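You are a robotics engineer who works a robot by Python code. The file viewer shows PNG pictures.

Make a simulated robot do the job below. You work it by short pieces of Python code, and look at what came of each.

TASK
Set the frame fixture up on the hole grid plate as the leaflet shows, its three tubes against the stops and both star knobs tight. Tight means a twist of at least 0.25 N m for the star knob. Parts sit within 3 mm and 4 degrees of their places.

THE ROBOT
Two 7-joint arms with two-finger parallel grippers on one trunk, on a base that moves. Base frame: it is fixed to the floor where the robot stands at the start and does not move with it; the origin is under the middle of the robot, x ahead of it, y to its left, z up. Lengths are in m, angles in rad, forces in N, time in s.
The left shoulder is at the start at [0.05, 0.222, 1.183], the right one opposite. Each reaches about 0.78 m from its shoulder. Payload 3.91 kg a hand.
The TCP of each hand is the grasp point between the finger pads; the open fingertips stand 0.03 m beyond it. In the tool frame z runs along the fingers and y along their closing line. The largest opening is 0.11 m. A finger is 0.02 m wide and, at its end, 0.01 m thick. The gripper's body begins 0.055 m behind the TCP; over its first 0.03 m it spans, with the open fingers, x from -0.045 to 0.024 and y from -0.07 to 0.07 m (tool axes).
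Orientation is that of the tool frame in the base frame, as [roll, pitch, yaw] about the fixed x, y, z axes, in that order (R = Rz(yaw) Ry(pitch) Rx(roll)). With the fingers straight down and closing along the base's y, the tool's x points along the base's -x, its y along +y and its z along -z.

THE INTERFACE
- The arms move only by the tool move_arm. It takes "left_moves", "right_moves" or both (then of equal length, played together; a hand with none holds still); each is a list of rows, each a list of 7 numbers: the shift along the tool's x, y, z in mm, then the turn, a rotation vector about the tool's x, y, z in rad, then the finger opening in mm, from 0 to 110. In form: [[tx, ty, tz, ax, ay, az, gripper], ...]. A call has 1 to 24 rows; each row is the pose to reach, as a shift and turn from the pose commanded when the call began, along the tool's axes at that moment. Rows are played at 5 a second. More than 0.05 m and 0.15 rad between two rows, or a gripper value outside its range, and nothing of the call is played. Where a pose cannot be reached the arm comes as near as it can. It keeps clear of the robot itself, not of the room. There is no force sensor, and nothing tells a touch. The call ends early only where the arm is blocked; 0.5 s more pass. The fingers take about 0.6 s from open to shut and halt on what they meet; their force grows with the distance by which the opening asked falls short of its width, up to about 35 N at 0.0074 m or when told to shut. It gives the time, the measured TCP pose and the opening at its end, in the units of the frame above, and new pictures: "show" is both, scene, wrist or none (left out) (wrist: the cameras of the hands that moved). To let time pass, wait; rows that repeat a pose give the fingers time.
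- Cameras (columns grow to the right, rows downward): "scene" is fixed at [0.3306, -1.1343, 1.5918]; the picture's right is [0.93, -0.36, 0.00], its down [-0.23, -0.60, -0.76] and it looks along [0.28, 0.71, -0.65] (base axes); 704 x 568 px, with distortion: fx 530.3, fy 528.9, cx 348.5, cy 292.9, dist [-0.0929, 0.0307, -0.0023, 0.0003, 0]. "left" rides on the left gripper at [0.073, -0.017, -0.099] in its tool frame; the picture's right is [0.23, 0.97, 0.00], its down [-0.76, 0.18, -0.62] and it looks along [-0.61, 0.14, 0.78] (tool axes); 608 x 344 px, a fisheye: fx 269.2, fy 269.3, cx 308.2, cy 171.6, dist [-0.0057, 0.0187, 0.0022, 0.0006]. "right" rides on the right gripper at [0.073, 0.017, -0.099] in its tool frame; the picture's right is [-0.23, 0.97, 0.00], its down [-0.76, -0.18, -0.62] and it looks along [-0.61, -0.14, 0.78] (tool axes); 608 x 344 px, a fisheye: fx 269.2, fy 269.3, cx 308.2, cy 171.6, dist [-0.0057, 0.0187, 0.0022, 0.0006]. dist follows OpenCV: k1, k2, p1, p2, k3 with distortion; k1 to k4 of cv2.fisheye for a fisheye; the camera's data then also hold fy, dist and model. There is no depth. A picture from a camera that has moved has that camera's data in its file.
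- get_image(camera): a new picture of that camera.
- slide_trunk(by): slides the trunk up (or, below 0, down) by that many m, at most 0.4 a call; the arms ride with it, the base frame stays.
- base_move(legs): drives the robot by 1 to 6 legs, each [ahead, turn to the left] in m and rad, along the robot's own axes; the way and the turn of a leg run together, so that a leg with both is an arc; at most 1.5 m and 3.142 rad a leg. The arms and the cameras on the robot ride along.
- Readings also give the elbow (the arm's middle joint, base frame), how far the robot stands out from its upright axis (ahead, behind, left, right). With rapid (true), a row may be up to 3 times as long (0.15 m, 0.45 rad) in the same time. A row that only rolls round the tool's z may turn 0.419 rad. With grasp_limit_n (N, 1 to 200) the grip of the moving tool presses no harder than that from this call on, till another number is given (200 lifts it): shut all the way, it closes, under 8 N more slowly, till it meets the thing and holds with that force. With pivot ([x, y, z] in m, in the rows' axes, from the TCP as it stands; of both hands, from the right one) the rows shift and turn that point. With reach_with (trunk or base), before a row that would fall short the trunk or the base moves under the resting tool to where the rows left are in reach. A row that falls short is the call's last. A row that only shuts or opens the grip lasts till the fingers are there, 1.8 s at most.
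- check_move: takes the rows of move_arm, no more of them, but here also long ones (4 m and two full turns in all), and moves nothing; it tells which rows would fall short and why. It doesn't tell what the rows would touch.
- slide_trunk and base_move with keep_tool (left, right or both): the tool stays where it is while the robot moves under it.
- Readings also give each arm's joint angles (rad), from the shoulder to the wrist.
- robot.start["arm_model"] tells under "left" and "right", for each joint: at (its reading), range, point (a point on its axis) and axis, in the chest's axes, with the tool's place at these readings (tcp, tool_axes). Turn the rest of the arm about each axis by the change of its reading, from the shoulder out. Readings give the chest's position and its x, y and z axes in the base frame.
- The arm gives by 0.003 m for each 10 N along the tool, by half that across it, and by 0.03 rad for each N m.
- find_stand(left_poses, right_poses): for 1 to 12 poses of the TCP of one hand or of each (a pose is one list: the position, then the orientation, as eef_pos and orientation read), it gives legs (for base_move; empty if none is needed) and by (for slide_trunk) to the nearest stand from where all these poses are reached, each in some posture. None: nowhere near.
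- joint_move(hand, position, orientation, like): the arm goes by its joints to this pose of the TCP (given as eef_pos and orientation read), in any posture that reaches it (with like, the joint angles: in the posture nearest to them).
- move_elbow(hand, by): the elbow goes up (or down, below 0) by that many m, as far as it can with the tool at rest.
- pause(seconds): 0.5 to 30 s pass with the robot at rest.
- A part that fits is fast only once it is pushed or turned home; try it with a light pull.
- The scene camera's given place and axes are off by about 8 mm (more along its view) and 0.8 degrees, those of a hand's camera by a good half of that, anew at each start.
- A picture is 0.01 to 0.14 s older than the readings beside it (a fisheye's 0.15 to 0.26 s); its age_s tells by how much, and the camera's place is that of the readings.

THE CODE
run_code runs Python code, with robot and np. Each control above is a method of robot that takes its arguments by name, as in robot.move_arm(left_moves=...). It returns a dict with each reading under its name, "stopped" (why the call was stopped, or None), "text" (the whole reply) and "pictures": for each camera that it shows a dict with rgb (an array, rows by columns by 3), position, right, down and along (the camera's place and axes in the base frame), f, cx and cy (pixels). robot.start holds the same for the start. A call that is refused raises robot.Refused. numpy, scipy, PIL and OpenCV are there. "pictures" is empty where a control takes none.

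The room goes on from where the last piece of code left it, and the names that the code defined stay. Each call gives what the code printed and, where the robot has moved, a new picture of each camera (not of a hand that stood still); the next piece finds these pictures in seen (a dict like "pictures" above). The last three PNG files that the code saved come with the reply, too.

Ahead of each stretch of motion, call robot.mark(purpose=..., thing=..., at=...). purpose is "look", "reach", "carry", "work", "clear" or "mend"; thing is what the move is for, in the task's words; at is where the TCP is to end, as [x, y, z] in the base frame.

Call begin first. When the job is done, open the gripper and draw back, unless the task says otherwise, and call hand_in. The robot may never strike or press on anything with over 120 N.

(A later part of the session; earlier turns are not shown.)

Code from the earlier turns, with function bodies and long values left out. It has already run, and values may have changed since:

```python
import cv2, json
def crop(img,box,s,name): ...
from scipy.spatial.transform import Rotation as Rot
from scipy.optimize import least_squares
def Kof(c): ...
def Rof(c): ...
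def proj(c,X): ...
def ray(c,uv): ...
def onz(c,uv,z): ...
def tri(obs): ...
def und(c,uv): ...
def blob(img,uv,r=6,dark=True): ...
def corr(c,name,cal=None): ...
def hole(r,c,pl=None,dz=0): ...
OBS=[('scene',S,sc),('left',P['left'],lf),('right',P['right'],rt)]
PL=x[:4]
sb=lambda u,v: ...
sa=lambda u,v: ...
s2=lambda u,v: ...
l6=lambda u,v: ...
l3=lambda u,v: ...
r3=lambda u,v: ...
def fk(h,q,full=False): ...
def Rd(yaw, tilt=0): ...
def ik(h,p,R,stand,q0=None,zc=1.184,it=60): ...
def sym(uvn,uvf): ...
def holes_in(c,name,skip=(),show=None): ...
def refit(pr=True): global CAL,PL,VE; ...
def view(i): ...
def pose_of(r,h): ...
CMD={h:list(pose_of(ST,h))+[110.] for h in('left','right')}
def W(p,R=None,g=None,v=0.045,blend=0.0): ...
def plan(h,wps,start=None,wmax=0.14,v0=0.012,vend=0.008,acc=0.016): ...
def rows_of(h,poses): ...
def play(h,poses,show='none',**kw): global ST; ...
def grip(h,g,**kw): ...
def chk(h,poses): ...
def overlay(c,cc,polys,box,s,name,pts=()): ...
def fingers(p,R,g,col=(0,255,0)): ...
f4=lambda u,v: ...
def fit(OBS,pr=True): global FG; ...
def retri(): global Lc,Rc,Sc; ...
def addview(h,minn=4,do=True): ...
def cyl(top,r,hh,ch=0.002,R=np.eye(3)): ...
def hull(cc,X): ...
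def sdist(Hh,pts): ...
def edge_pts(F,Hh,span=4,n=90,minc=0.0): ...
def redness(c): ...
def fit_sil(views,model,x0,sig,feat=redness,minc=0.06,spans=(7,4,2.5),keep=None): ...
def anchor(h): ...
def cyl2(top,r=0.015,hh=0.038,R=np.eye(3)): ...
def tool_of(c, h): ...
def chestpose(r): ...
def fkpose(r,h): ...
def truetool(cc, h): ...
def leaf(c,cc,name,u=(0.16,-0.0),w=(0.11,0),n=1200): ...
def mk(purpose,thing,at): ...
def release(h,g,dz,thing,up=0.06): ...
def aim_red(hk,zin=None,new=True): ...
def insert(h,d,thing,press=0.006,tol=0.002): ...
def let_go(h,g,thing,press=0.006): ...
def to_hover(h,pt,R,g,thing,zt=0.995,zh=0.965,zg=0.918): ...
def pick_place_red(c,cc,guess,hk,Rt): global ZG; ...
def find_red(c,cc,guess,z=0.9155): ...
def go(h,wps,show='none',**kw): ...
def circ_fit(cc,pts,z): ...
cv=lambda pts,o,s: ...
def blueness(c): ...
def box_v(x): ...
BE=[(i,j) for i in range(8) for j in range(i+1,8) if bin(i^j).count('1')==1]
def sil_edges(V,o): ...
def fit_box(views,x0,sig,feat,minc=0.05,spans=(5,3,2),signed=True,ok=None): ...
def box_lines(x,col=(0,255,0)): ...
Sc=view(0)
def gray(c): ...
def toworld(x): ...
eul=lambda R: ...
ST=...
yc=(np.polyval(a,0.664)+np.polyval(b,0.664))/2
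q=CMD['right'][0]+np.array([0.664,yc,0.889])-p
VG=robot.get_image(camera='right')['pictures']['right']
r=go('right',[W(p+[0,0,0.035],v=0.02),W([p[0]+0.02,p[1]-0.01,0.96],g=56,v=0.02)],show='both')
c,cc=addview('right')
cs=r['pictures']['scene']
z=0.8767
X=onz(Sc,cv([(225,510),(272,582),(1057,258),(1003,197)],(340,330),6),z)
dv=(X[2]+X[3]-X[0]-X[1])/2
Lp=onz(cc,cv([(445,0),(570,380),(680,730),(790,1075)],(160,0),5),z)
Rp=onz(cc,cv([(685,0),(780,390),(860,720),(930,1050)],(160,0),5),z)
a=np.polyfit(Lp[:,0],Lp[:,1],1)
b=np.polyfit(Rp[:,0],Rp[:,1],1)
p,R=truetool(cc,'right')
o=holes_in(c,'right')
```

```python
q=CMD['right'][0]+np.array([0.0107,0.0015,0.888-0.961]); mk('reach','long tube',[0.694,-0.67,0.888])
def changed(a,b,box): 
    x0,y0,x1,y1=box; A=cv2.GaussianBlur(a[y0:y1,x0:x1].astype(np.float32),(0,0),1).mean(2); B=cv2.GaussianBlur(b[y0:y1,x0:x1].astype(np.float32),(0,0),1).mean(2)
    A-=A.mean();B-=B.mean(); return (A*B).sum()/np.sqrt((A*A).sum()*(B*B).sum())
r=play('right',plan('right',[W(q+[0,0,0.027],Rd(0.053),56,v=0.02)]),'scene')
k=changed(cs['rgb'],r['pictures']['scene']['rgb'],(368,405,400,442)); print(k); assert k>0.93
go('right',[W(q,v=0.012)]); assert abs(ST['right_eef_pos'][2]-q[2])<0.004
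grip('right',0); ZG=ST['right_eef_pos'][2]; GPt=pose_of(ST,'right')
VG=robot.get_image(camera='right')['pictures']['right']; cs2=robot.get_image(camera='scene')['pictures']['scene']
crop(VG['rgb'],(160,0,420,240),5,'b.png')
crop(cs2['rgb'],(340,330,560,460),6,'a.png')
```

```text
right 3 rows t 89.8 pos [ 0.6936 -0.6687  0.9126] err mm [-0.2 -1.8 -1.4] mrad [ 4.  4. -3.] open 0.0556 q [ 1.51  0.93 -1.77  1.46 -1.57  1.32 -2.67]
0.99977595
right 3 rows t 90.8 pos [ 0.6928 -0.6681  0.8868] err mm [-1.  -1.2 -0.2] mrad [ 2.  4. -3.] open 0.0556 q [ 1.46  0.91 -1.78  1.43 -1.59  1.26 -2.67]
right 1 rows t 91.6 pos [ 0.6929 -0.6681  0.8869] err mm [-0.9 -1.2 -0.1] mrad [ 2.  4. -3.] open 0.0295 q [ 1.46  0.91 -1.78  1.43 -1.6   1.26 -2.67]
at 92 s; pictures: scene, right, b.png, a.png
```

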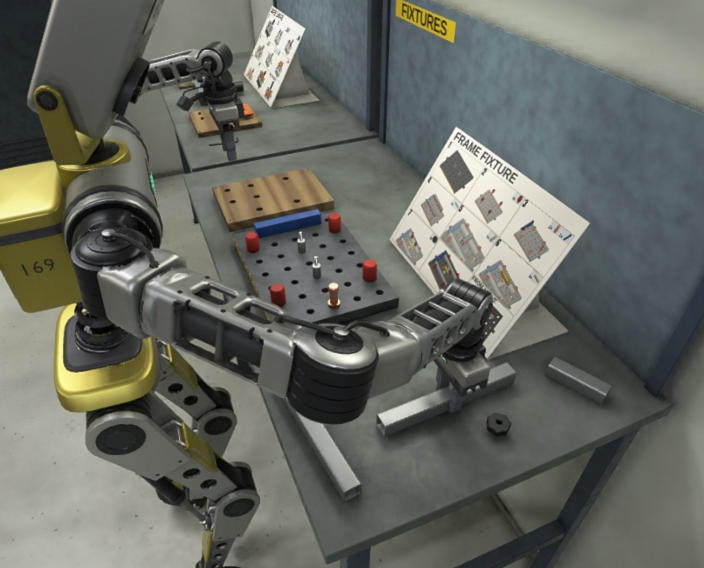

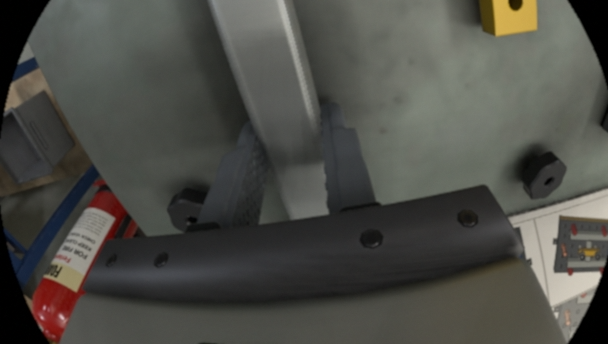

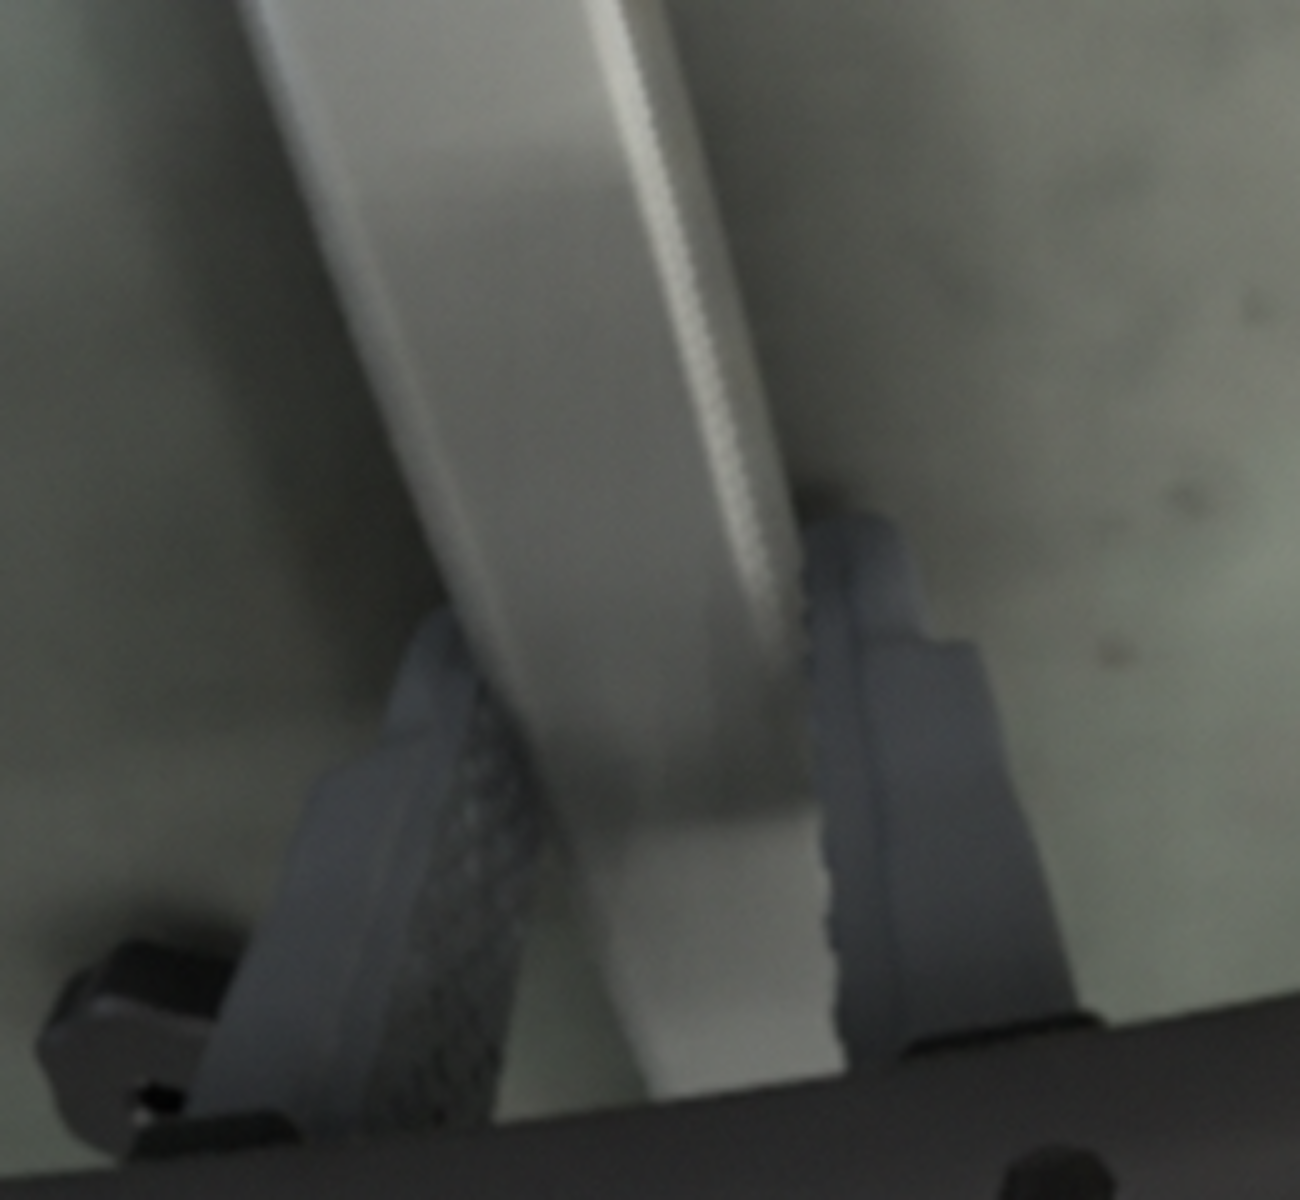

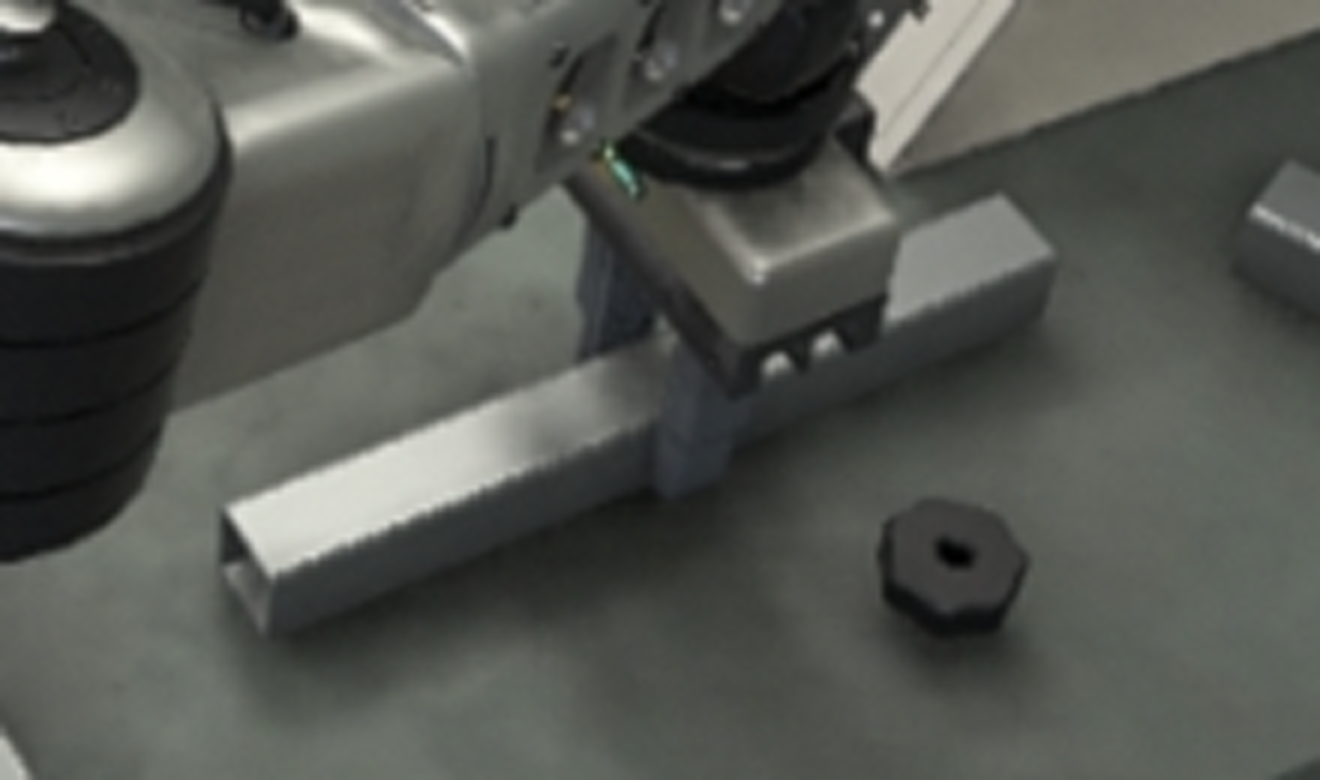

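```python
def pw(a,b,z=0.): return hole(2,3)+Rot.from_euler('z',PL[3]).apply([a,b,z])
def wp(X): return Rot.from_euler('z',-PL[3]).apply(np.array(X)-hole(2,3))
q=CMD['right'][0].copy(); Rt=Rd(PL[3]-np.pi/2)
hov=pw(0.063,0.001); hov[2]=0.927
ps=plan('right',[W(q+[0,0,0.05],v=0.025,blend=0.02),W([0.66,-0.56,0.995],Rd(-1.0),blend=0.05),W([hov[0],hov[1],0.995],Rt,blend=0.025),W(hov,v=0.018)]); chk('right',ps)
mk('carry','long tube',pw(0.07,0.008,0.039))
r=go('right',[W(q+[0,0,0.05],v=0.025,blend=0.02),W([0.66,-0.56,0.995],Rd(-1.0),blend=0.05),W([hov[0],hov[1],0.995],Rt,blend=0.025),W(hov,v=0.018)],show='both')
c,cc=addview('right'); cl,ccl=addview('left'); Sc=view(0); cs=r['pictures']['scene']
p,R=truetool(cc,'right'); print(wp(p),wp(ST['right_eef_pos']),Rot.from_matrix(R@Rt.T).as_rotvec())
crop(cl['rgb'],(10,10,240,220),5,'a.png')
crop(cs['rgb'],(230,190,410,340),6,'b.png')
```

```text
every row is in reach
right 23 rows t 96.5 pos [ 0.6575 -0.232   0.9267] err mm [ 1.7  0.9 -0.3] mrad [ 1. -2.  6.] open 0.0295 q [ 1.51 -0.18 -1.75  1.06 -1.54  1.39 -0.36]
holes 6
cost 179.10131181573342 sd [0.0003 0.0002 0.0011 0.0006] finger [0.0094 0.0002 0.0298] [ 0.7  0.3  0.4 -1.7  1.4 -0.2  0.3  0.7  0.2  0.5  0.9 -0.7  0.2 -0.2  0.2  1.4]
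PL [ 0.5936 -0.2346  0.8748  0.0102] 
L [ 0.0026 -0.0022 -0.0076 -0.0034  0.001  -0.001 ] 
R [ 0.0088  0.0027  0.0072  0.0004  0.003  -0.0032] 
S [ 0.0006  0.0093  0.0107 -0.0007  0.0051  0.0143]
last views (mm, mrad)
 [[ 1.3 -0.1  0.4  0.5  1.3 -1.2]
 [-0.7  0.2  0.5 -0.  -0.  -0.2]
 [ 0.  -0.6  0.2  1.1  0.6 -0.2]
 [-1.   0.  -0.6 -0.5 -1.2  0.6]]
holes 11
cost 180.7836517145756 sd [0.0003 0.0002 0.0011 0.0006] finger [0.0094 0.0002 0.0298] [ 0.7  0.3  0.4 -1.7  1.3 -0.2  0.2  0.7  0.2  0.5  0.9 -0.7  0.3 -0.2  0.2  1.4]
PL [ 0.5936 -0.2346  0.8748  0.0103] 
L [ 0.0026 -0.0022 -0.0076 -0.0034  0.001  -0.0011] 
R [ 0.0087  0.0027  0.0072  0.0003  0.0031 -0.0033] 
S [ 0.0007  0.0093  0.0108 -0.0007  0.0051  0.0142]
last views (mm, mrad)
 [[-0.7  0.1  0.5  0.   0.  -0.1]
 [ 0.  -0.6  0.2  1.2  0.6 -0.1]
 [-1.  -0.  -0.6 -0.5 -1.2  0.6]
 [ 0.   0.4 -0.1 -0.4 -0.3 -0.5]]
[0.0635 0.0014 0.0519] [0.0639 0.002  0.0519] [ 0.004  -0.0017  0.0057]
at 97 s; pictures: scene, right, a.png, b.png
```

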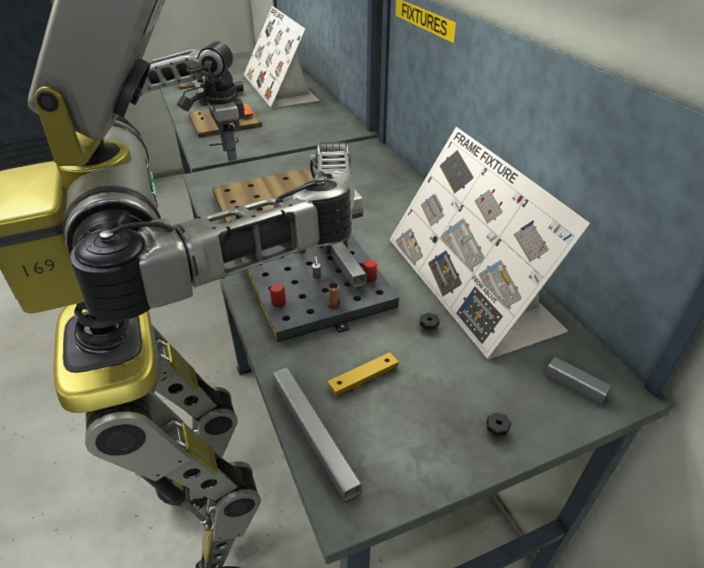

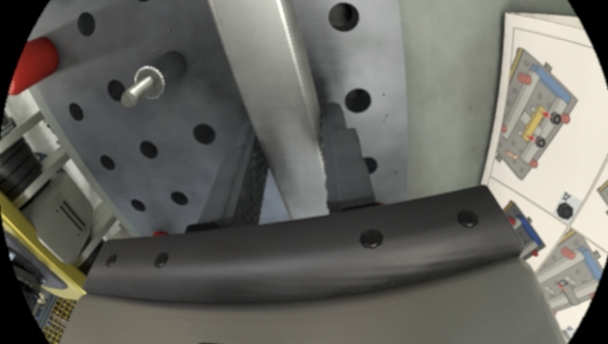

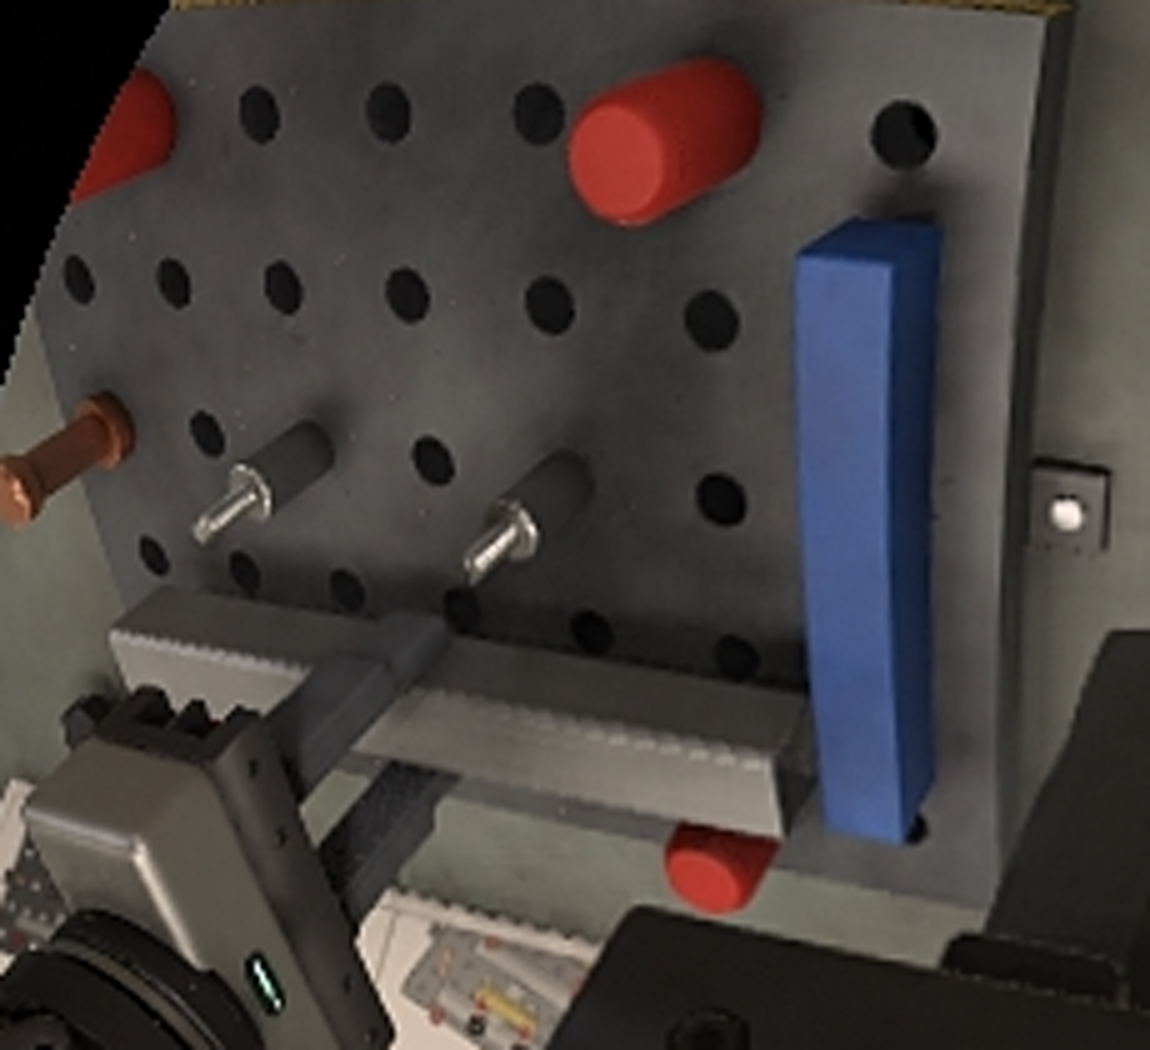

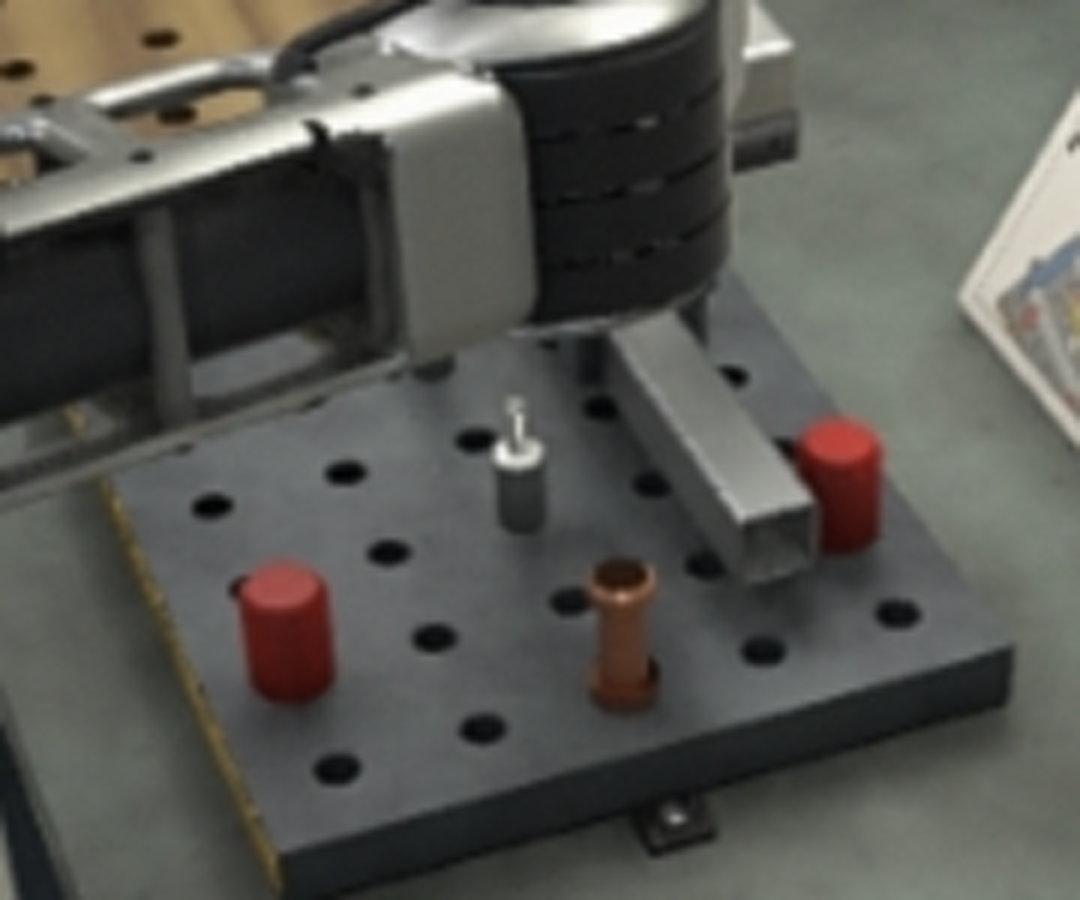

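```python
def tube_pt(x,l,s,t,L=0.26,w=0.014):
    # x: a, b, top height over plate, yaw, pitch ; l: +1 fence end ; s: +1 far side ; t: 1 top, 0 bottom
    v=np.array([s*w,l*L/2,-0.015+(2*t-1)*w]); v=Rot.from_euler('xz',[x[4],x[3]]).apply(v)
    return pw(x[0]+v[0],x[1]+v[1],x[2]+v[2])
def fit_tube(pts,x0):
    s=least_squares(lambda x:np.concatenate([(proj(cc_,tube_pt(x,*k))[0]-uv) for cc_,k,uv in pts]+[[x[4]/0.01*0.3]]),x0,x_scale=.001); print('a,b,top,yaw,pitch',s.x,'res',s.fun.round(1)); return s.x
Lq=lambda u,v:cv([(u,v)],(10,10),5)[0]; Sq=lambda u,v:cv([(u,v)],(230,190),6)[0]
pts=[(ccl,(-1,-1,1),Lq(110,632)),(ccl,(-1,-1,0),Lq(163,586)),(ccl,(1,-1,1),Lq(772,760)),(ccl,(1,1,1),Lq(783,836)),
(Sc,(-1,-1,1),Sq(742,517)),(Sc,(-1,1,1),Sq(815,500)),(Sc,(-1,-1,0),Sq(746,586)),(Sc,(-1,1,0),Sq(813,568))]
x=fit_tube(pts,[0.063,0.001,0.04,0,0])
xs=np.r_[hole(2,0)[:2],PL[2]+0.03,PL[3],0.16,0.024,0.03]
F3,e,n=fit_box([(OBS[-3][1],view(len(OBS)-3)),(cl,ccl)],xs,[.002,.002,.005,.003,.003,.002,.003],blueness,spans=(2.5,2)); print('fence',wp(F3[:3]),F3[3:],e,n)
```

```text
a,b,top,yaw,pitch [ 0.0633  0.0003  0.042   0.0125 -0.0033] res [-0.3 -0.   0.1 -0.2 -0.1 -0.7  0.3  0.7 -0.1  0.7  0.5  0.  -0.7 -0.1  0.6 -0.6 -0.1]
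fence [0.     0.1493 0.0305] [0.0071 0.1593 0.0228 0.0306] 0.18832227713558974 222
at 97 s; pictures: none, as the robot has not moved
```

```python
def dv(a,b,z=0): return pw(a,b,z)-pw(0,0)
def rz(a): return Rot.from_euler('z',a).as_matrix()
q=CMD['right'][0].copy(); R1=rz(-0.010)@CMD['right'][1]
mk('work','long tube',pw(0.07,0.008,0.04))
r=go('right',[W(q+dv(0.003,0.003,-0.0122),R1,v=0.008),W(q+dv(0.0085,0.009,-0.0128),v=0.004)],show='both')
cl=robot.get_image(camera='left')['pictures']['left']; cs=r['pictures']['scene']; print(wp(ST['right_eef_pos']))
cl,ccl=addview('left'); Sc=view(0)
def tube_lines(x,L=0.26,w=0.015):
    V=[tube_pt(x,l,s,t,L,w) for l in(-1,1) for s in(-1,1) for t in(0,1)]
    return [(np.linspace(V[i],V[j],20),(0,255,0)) for i,j in BE]
overlay(cl,ccl,tube_lines([0.07,0.008,0.03,0,0]),(10,10,240,220),5,'a.png')
overlay(cs,Sc,tube_lines([0.07,0.008,0.03,0,0]),(310,225,400,315),10,'b.png')
```

```text
right 5 rows t 97.7 pos [ 0.664  -0.2254  0.9149] err mm [-0.2 -1.6  0.7] mrad [2. 1. 5.] open 0.0295 q [ 1.48 -0.23 -1.76  0.95 -1.54  1.38 -0.4 ]
[0.0705 0.0085 0.0401]
holes 11
cost 184.2624753631288 sd [0.0003 0.0002 0.0011 0.0006] finger [0.0094 0.0002 0.0298] [ 0.7  0.3  0.4 -1.7  1.3 -0.1  0.2  0.7  0.2  0.5  1.  -0.7  0.3 -0.2  0.2  1.4]
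PL [ 0.5936 -0.2347  0.8748  0.0105] 
L [ 0.0026 -0.0022 -0.0076 -0.0034  0.0011 -0.0013] 
R [ 0.0087  0.0027  0.0072  0.0003  0.0032 -0.0035] 
S [ 0.0009  0.0094  0.0108 -0.0007  0.0049  0.014 ]
last views (mm, mrad)
 [[-0.  -0.6  0.1  1.2  0.6 -0.1]
 [-1.   0.  -0.6 -0.5 -1.2  0.6]
 [ 0.   0.3 -0.1 -0.3 -0.3 -0.5]
 [ 0.4  0.4  0.3 -0.7  0.6 -0.4]]
at 98 s; pictures: scene, right, a.png, b.png
```

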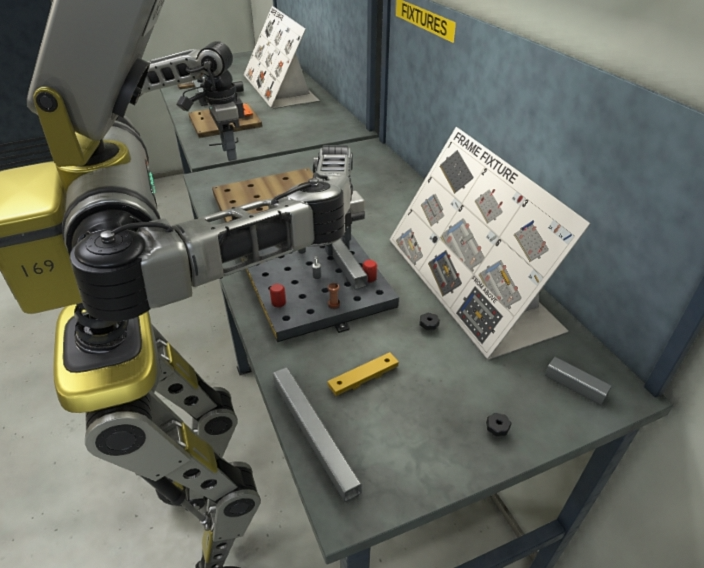

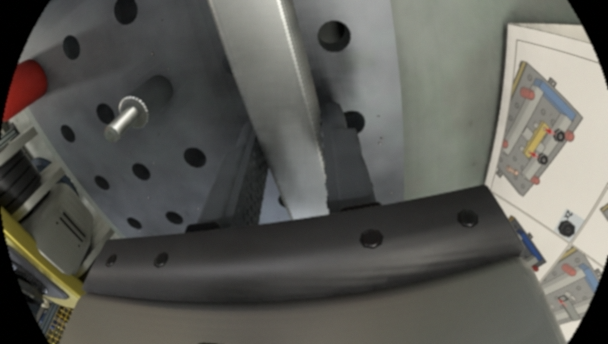

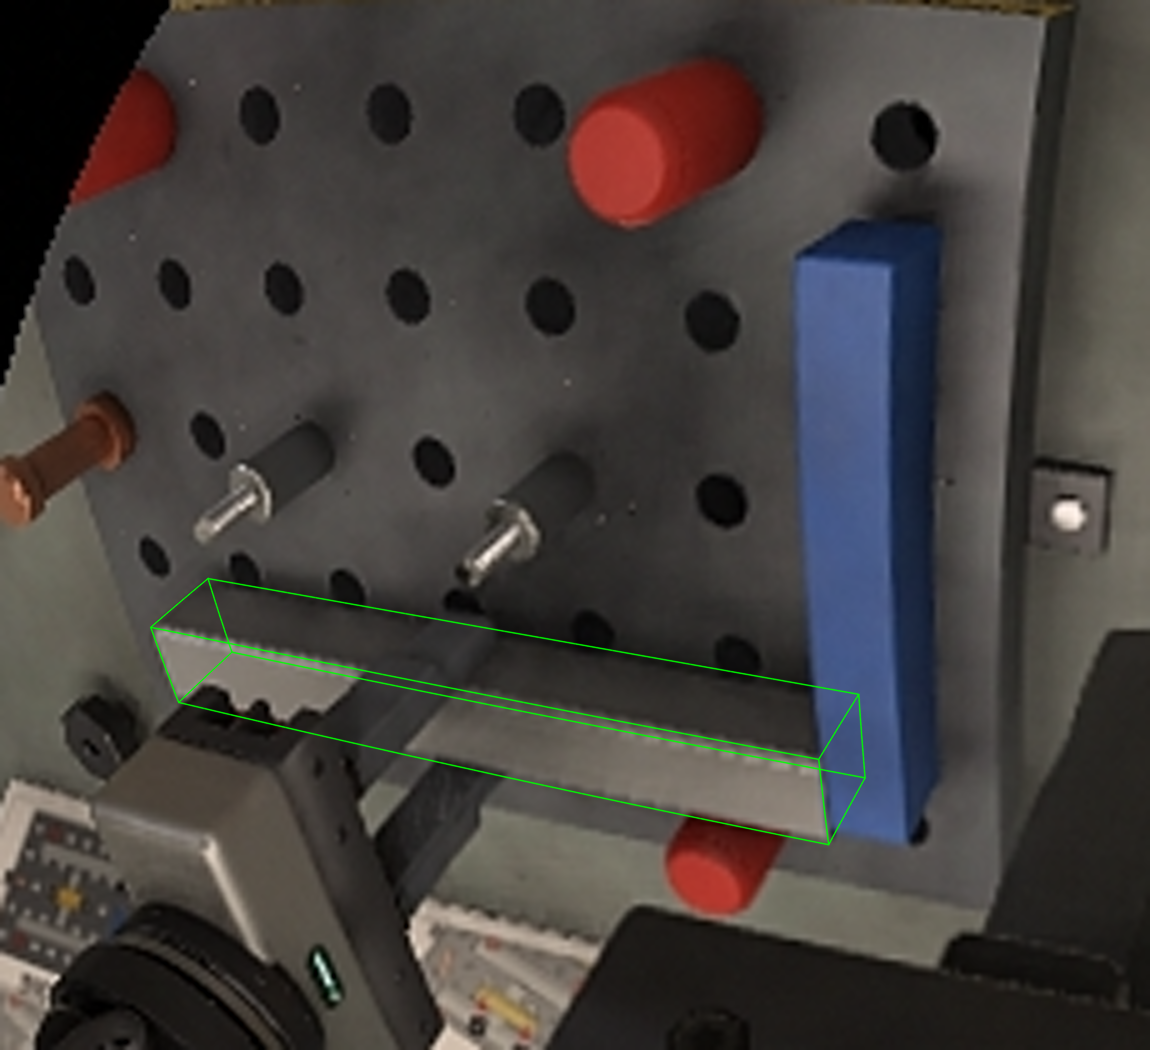

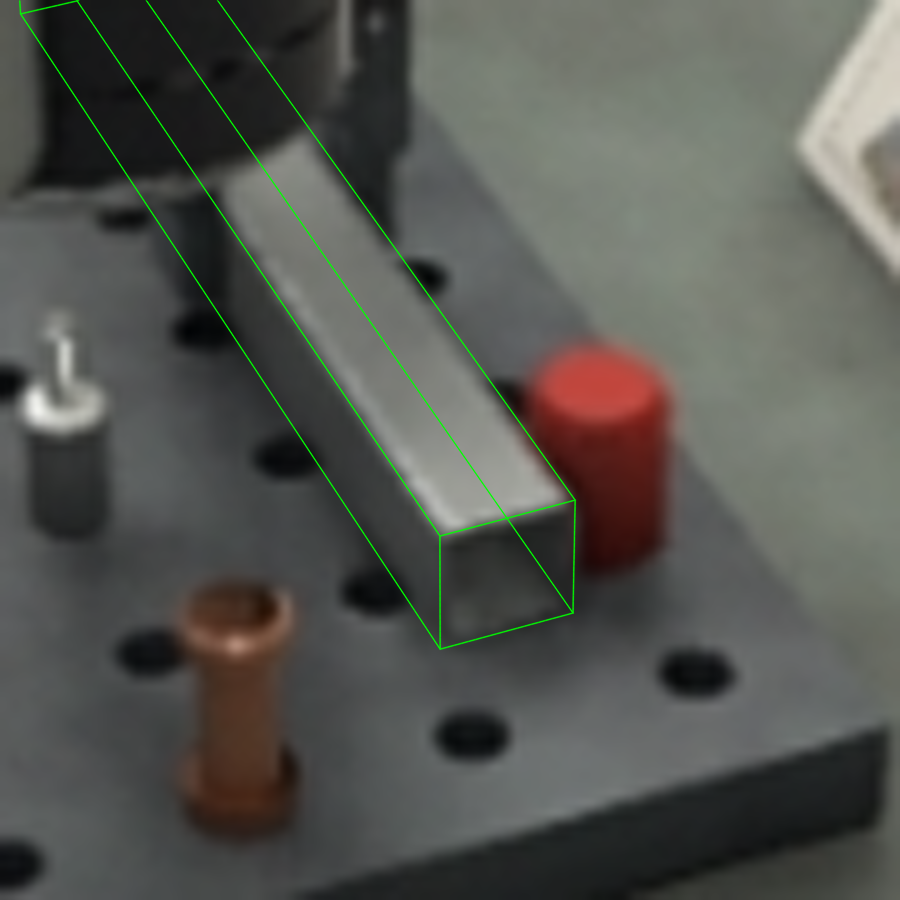

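```python
q=CMD['right'][0]+dv(-0.0015,-0.002,0.0005); mk('clear','long tube',q+[0,0,0.06])
play('right',[[q,CMD['right'][1],44.],[q,CMD['right'][1],44.],[q,CMD['right'][1],44.]])
X=np.array([onz(Sc,a[1],0.877)[0] for a in [sa(80,438),sa(160,405),sa(606,1102),sa(508,1155)]]); ca=X.mean(0); d_=(X[2]+X[3]-X[0]-X[1])/2; ya=np.arctan2(d_[1],d_[0]); print(ca,ya)
mk('reach','long tube',[ca[0],ca[1],0.887])
w=[W(q+[0,0,0.075],v=0.03,blend=0.03),W([0.56,-0.48,0.985],Rd(-1.5),52,blend=0.05),W([ca[0]+0.004,ca[1],0.965],Rd(ya),56,blend=0.02),W([ca[0],ca[1],0.918],v=0.02)]
chk('right',plan('right',w))
r=go('right',w,show='both'); c,cc=addview('right'); cs=r['pictures']['scene']
TA=np.array([ca[0],ca[1],0.877,ya,0.26,0.03,0.03])
overlay(c,cc,box_lines(TA),(160,0,420,240),5,'a.png')
overlay(cs,Sc,box_lines(TA),(260,345,400,510),6,'b.png')
print(truetool(cc,'right')[0])
```

```text
right 3 rows t 98.5 pos [ 0.663  -0.2269  0.9153] err mm [ 0.3 -1.1  0.6] mrad [ 4.  2. -2.] open 0.0445 q [ 1.48 -0.22 -1.76  0.97 -1.54  1.38 -0.38]
[ 0.4621 -0.6412  0.877 ] -1.444118358758919
every row is in reach
right 17 rows t 102.2 pos [ 0.4634 -0.6419  0.9168] err mm [ 1.3 -0.7 -1.2] mrad [ 4. -1.  1.] open 0.056 q [ 1.56  1.51 -1.93  2.44 -1.86  1.33 -0.74]
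holes 0
[ 0.4646 -0.6415  0.9178]
at 102 s; pictures: scene, right, a.png, b.png
```

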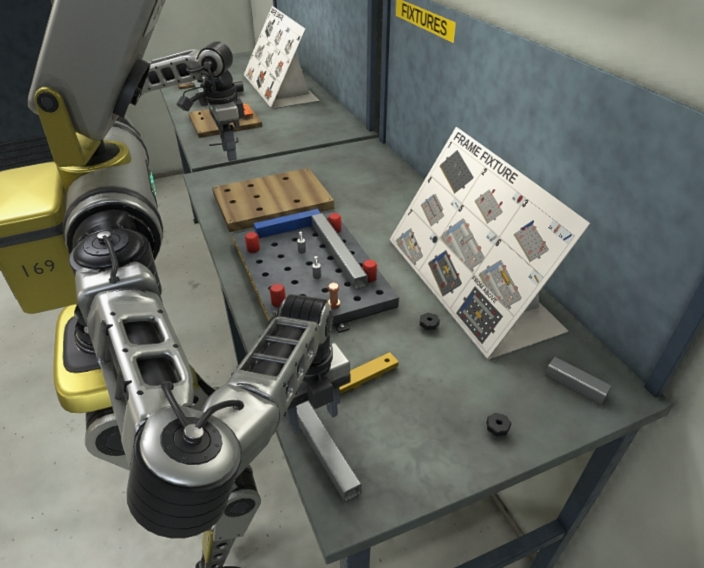

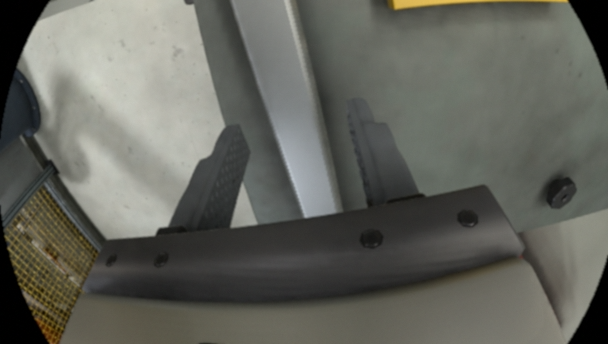

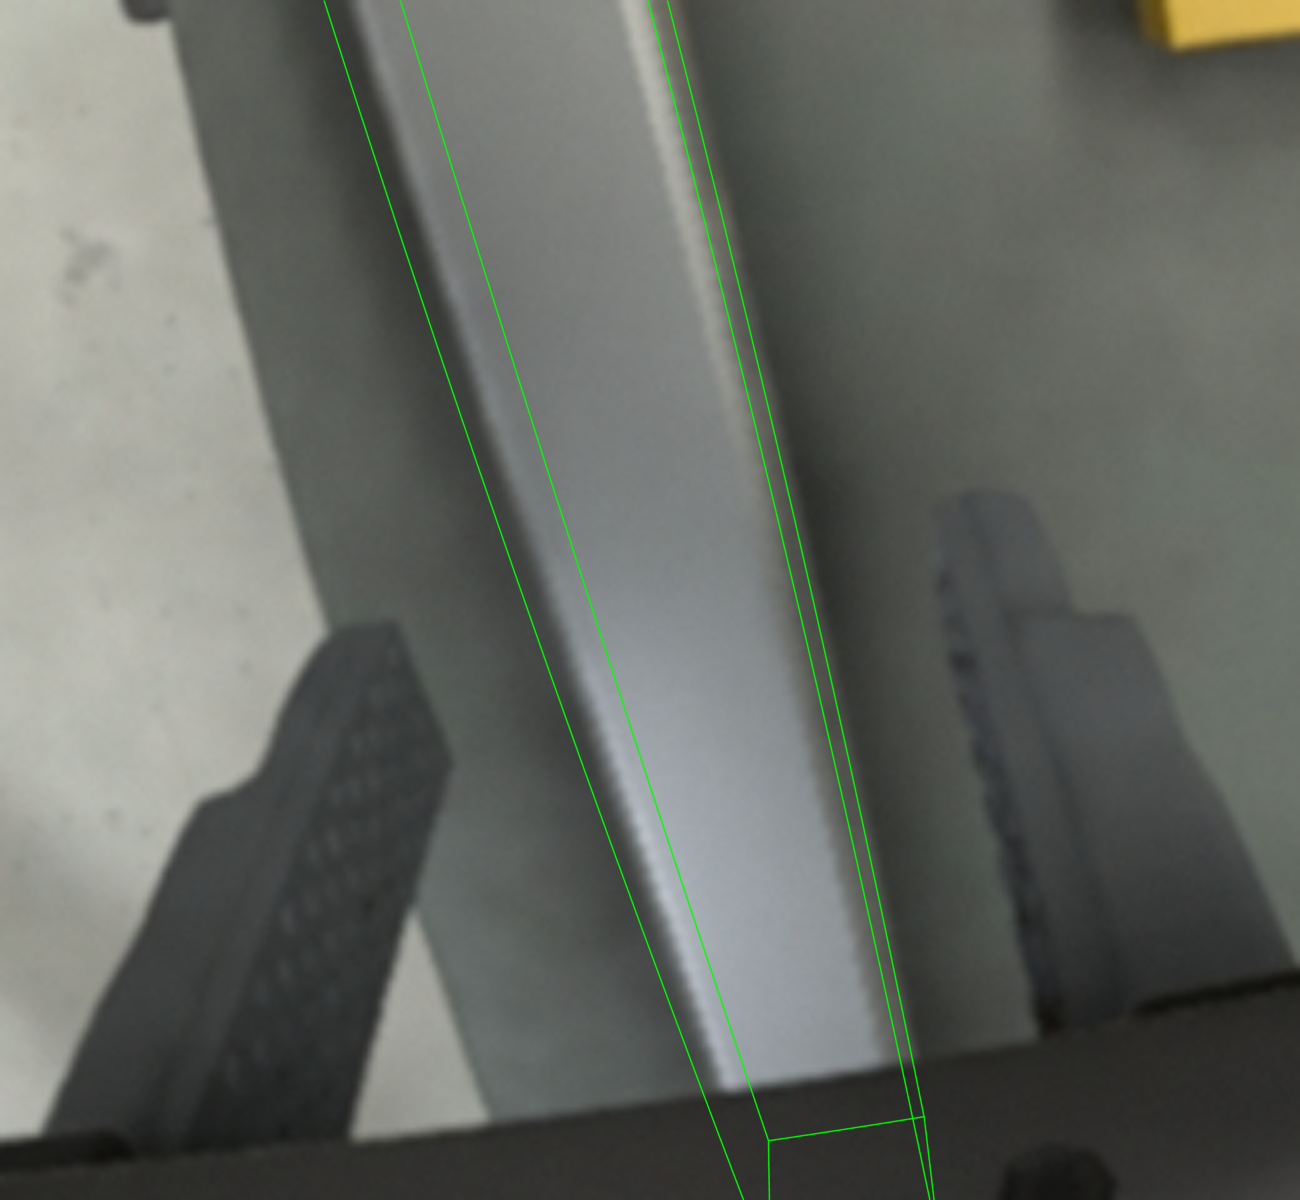

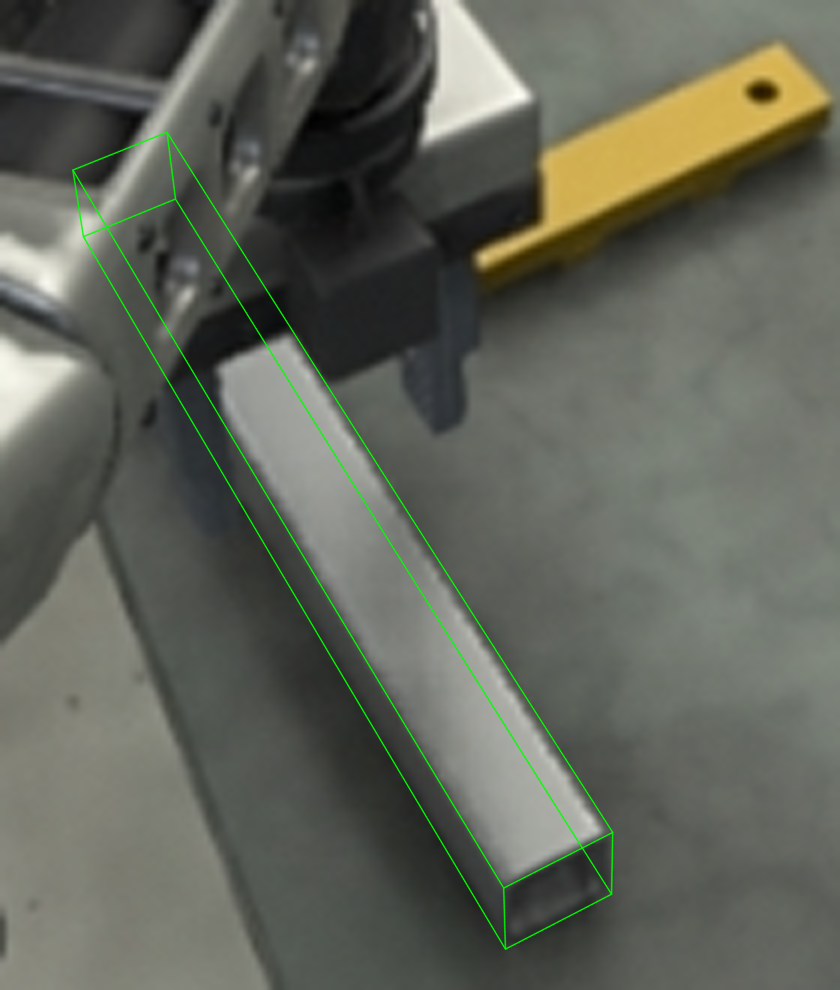

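```python
q=CMD['right'][0]+[-0.0007,0,0.887-0.917]
go('right',[W(q,v=0.012)]); assert abs(ST['right_eef_pos'][2]-0.887)<0.004
grip('right',0); assert 0.027<ST['right_opening']<0.032
ZG=ST['right_eef_pos'][2]; Rt=Rd(PL[3]-np.pi/2-0.005)
hov=pw(-0.064,0.001); hov[2]=0.927
w=[W(q+[0.004,0,0.05],v=0.025,blend=0.02),W([0.495,-0.57,0.99],Rd(-1.5),blend=0.04),W([hov[0],hov[1],0.99],Rt,blend=0.025),W(hov,v=0.018)]
chk('right',plan('right',w)); mk('carry','long tube',pw(-0.07,0.008,0.04))
r=go('right',w,show='both')
c,cc=addview('right'); cl,ccl=addview('left'); Sc=view(0); cs=r['pictures']['scene']
p,R=truetool(cc,'right'); print(wp(p),wp(ST['right_eef_pos']),Rot.from_matrix(R@Rt.T).as_rotvec())
xg=[wp(p)[0],wp(p)[1],wp(p)[2]-0.01,0,0]
overlay(cl,ccl,tube_lines(xg),(10,10,240,220),5,'a.png')
overlay(cs,Sc,tube_lines(xg),(230,190,410,340),6,'b.png')
```

```text
right 3 rows t 103.2 pos [ 0.4616 -0.6405  0.8867] err mm [ 0.2  0.7 -1.3] mrad [ 4. -1.  1.] open 0.056 q [ 1.47  1.47 -1.98  2.4  -1.96  1.24 -0.71]
right 1 rows t 104.0 pos [ 0.4604 -0.6418  0.8879] err mm [-1.  -0.6 -0.1] mrad [ 4. -1.  1.] open 0.0296 q [ 1.48  1.47 -1.98  2.4  -1.96  1.25 -0.71]
every row is in reach
right 17 rows t 107.7 pos [ 0.53   -0.2326  0.9282] err mm [0.5 1.7 1.2] mrad [-3.  3.  5.] open 0.0296 q [ 1.53 -0.11 -1.79  1.6  -1.61  1.36  0.12]
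holes 1
holes 2
[-0.0619  0.0016  0.0524] [-0.0635  0.0027  0.0534] [-0.0001 -0.0033  0.005 ]
at 108 s; pictures: scene, right, a.png, b.png
```

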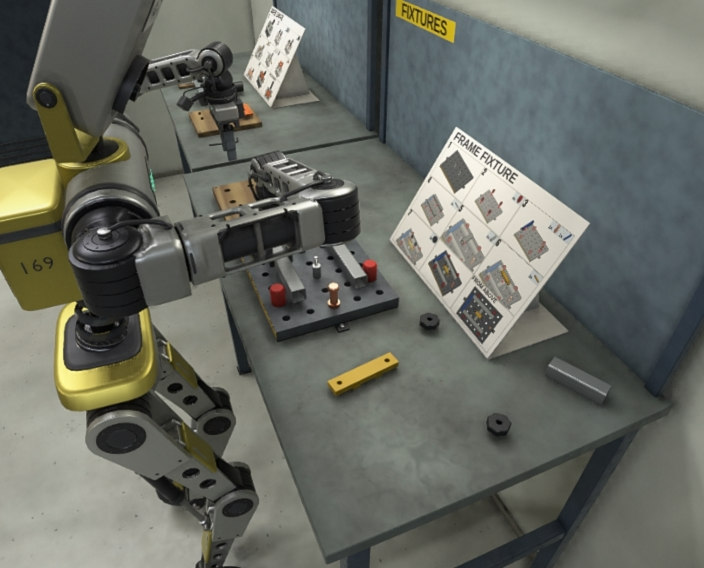

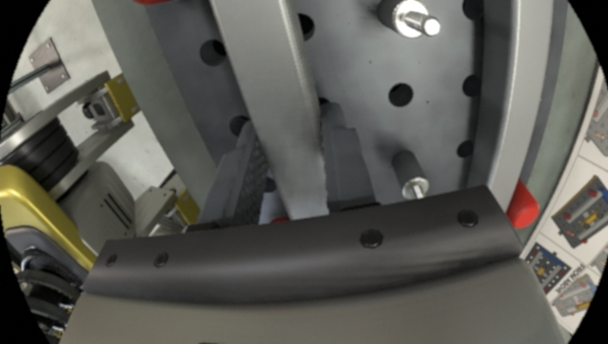

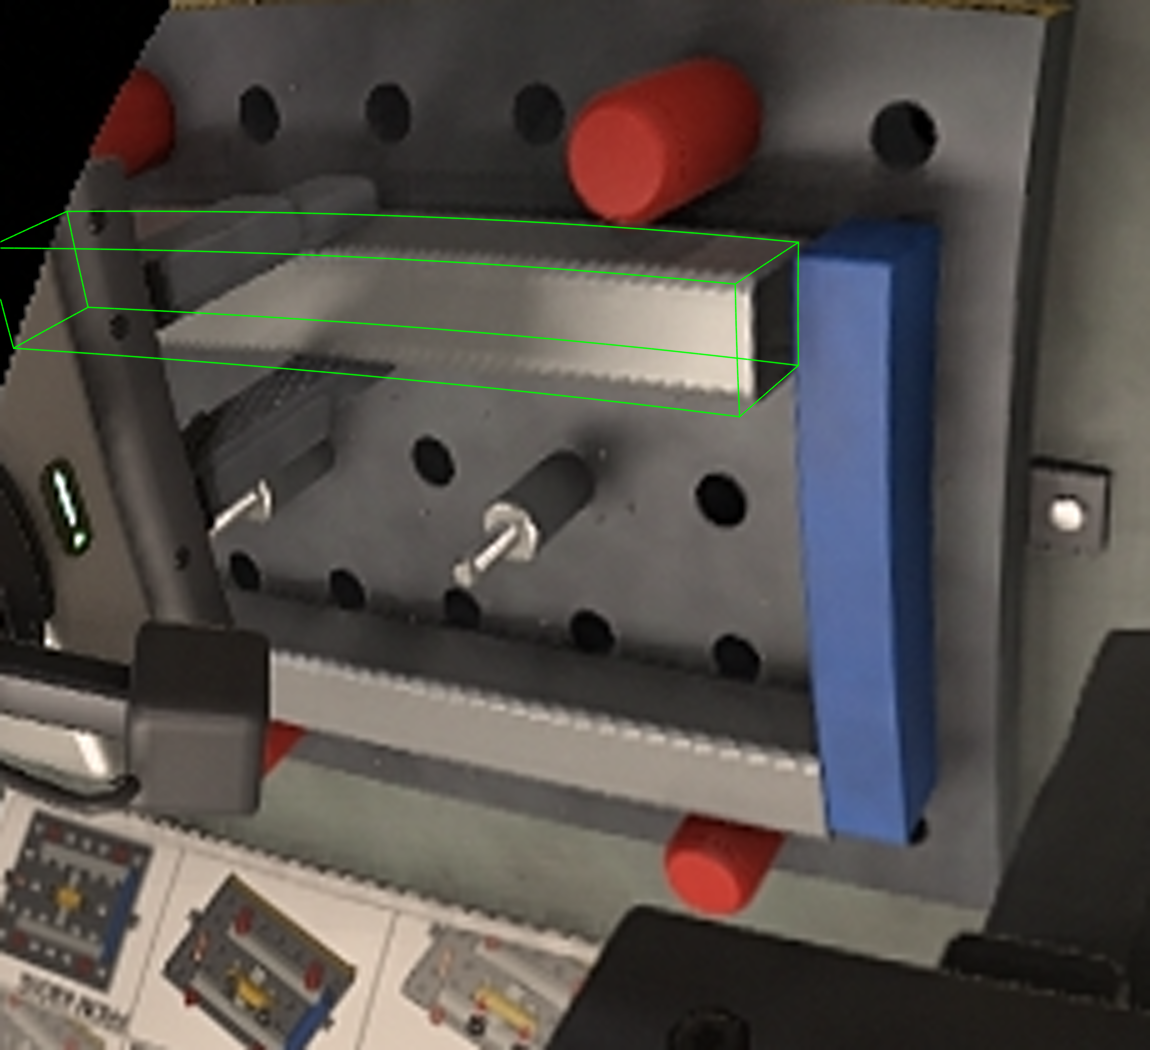

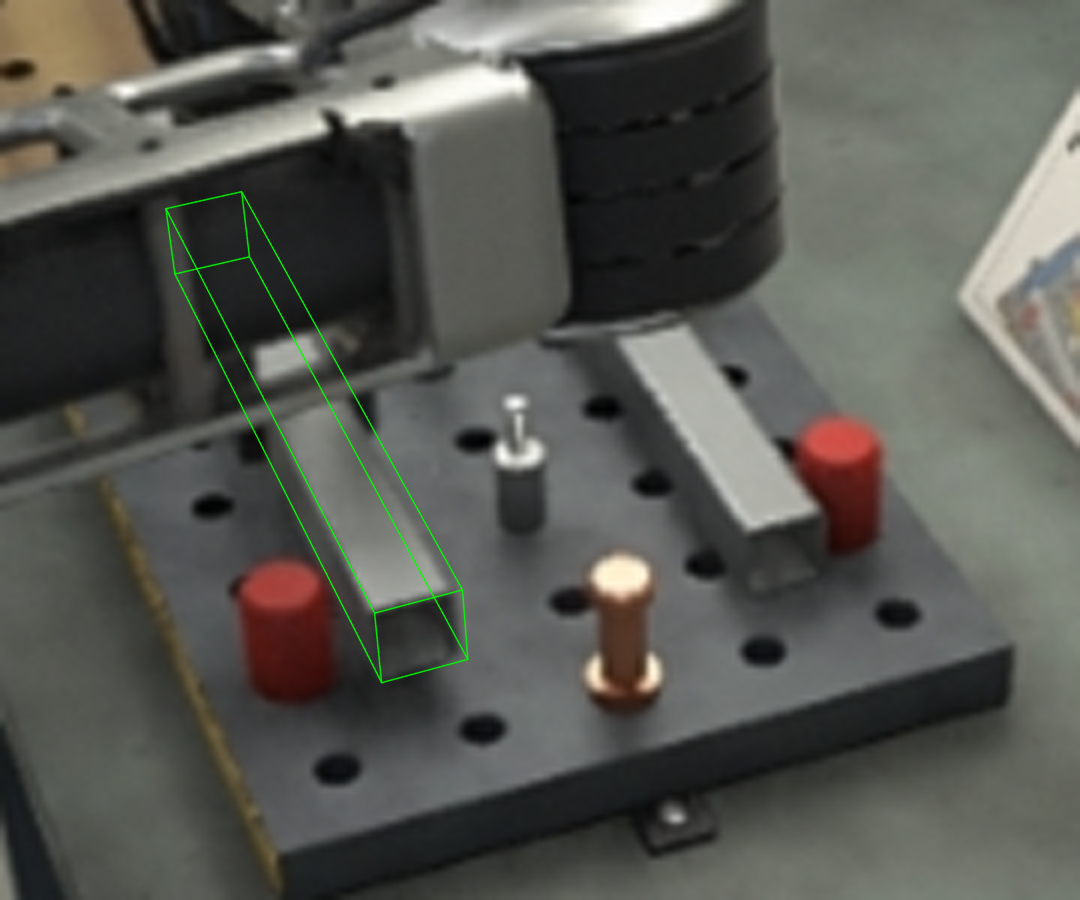

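```python
ccl=view(len(OBS)-1)
pts=[(ccl,(1,-1,1),Lq(752,282)),(ccl,(1,1,1),Lq(754,400)),
(Sc,(-1,-1,1),Sq(373,610)),(Sc,(-1,1,1),Sq(453,591)),(Sc,(-1,-1,0),Sq(380,676)),(Sc,(-1,1,0),Sq(460,655))]
x=fit_tube(pts,[-0.063,0.001,0.04,0,0])
assert abs(x[3])<0.02 and 0.003<0.07+x[0]<0.01 and 0.002<0.008-x[1]<0.011
q=CMD['right'][0].copy(); R1=rz(-x[3]*0.8)@CMD['right'][1]; da=-0.07-x[0]; db=0.0075-x[1]; dz=(ZG+0.028)-ST['right_eef_pos'][2]
mk('work','long tube',pw(-0.07,0.008,0.04))
r=go('right',[W(q+dv(da*.4,db*.4,dz-0.0003),R1,v=0.008),W(q+dv(da-0.002,db+0.002,dz-0.0008),v=0.004)],show='both')
cl=robot.get_image(camera='left')['pictures']['left']; cs=r['pictures']['scene']; print(wp(ST['right_eef_pos']))
overlay(cl,ccl,tube_lines([-0.07,0.008,0.03,0,0]),(10,10,240,220),5,'a.png')
overlay(cs,Sc,tube_lines([-0.07,0.008,0.03,0,0]),(250,245,340,335),10,'b.png')
```

```text
a,b,top,yaw,pitch [-0.063   0.0027  0.0419 -0.0012 -0.0103] res [-0.1 -0.5  0.1  0.5 -0.1  0.2  0.2 -0.2 -0.1  0.1 -0.   0.  -0.3]
right 5 rows t 108.8 pos [ 0.5231 -0.2288  0.9151] err mm [ 2.6 -1.2  1.2] mrad [ 0. -4.  1.] open 0.0297 q [ 1.51 -0.13 -1.81  1.59 -1.64  1.34  0.14]
[-0.0704  0.0066  0.0403]
at 109 s; pictures: scene, right, a.png, b.png
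```

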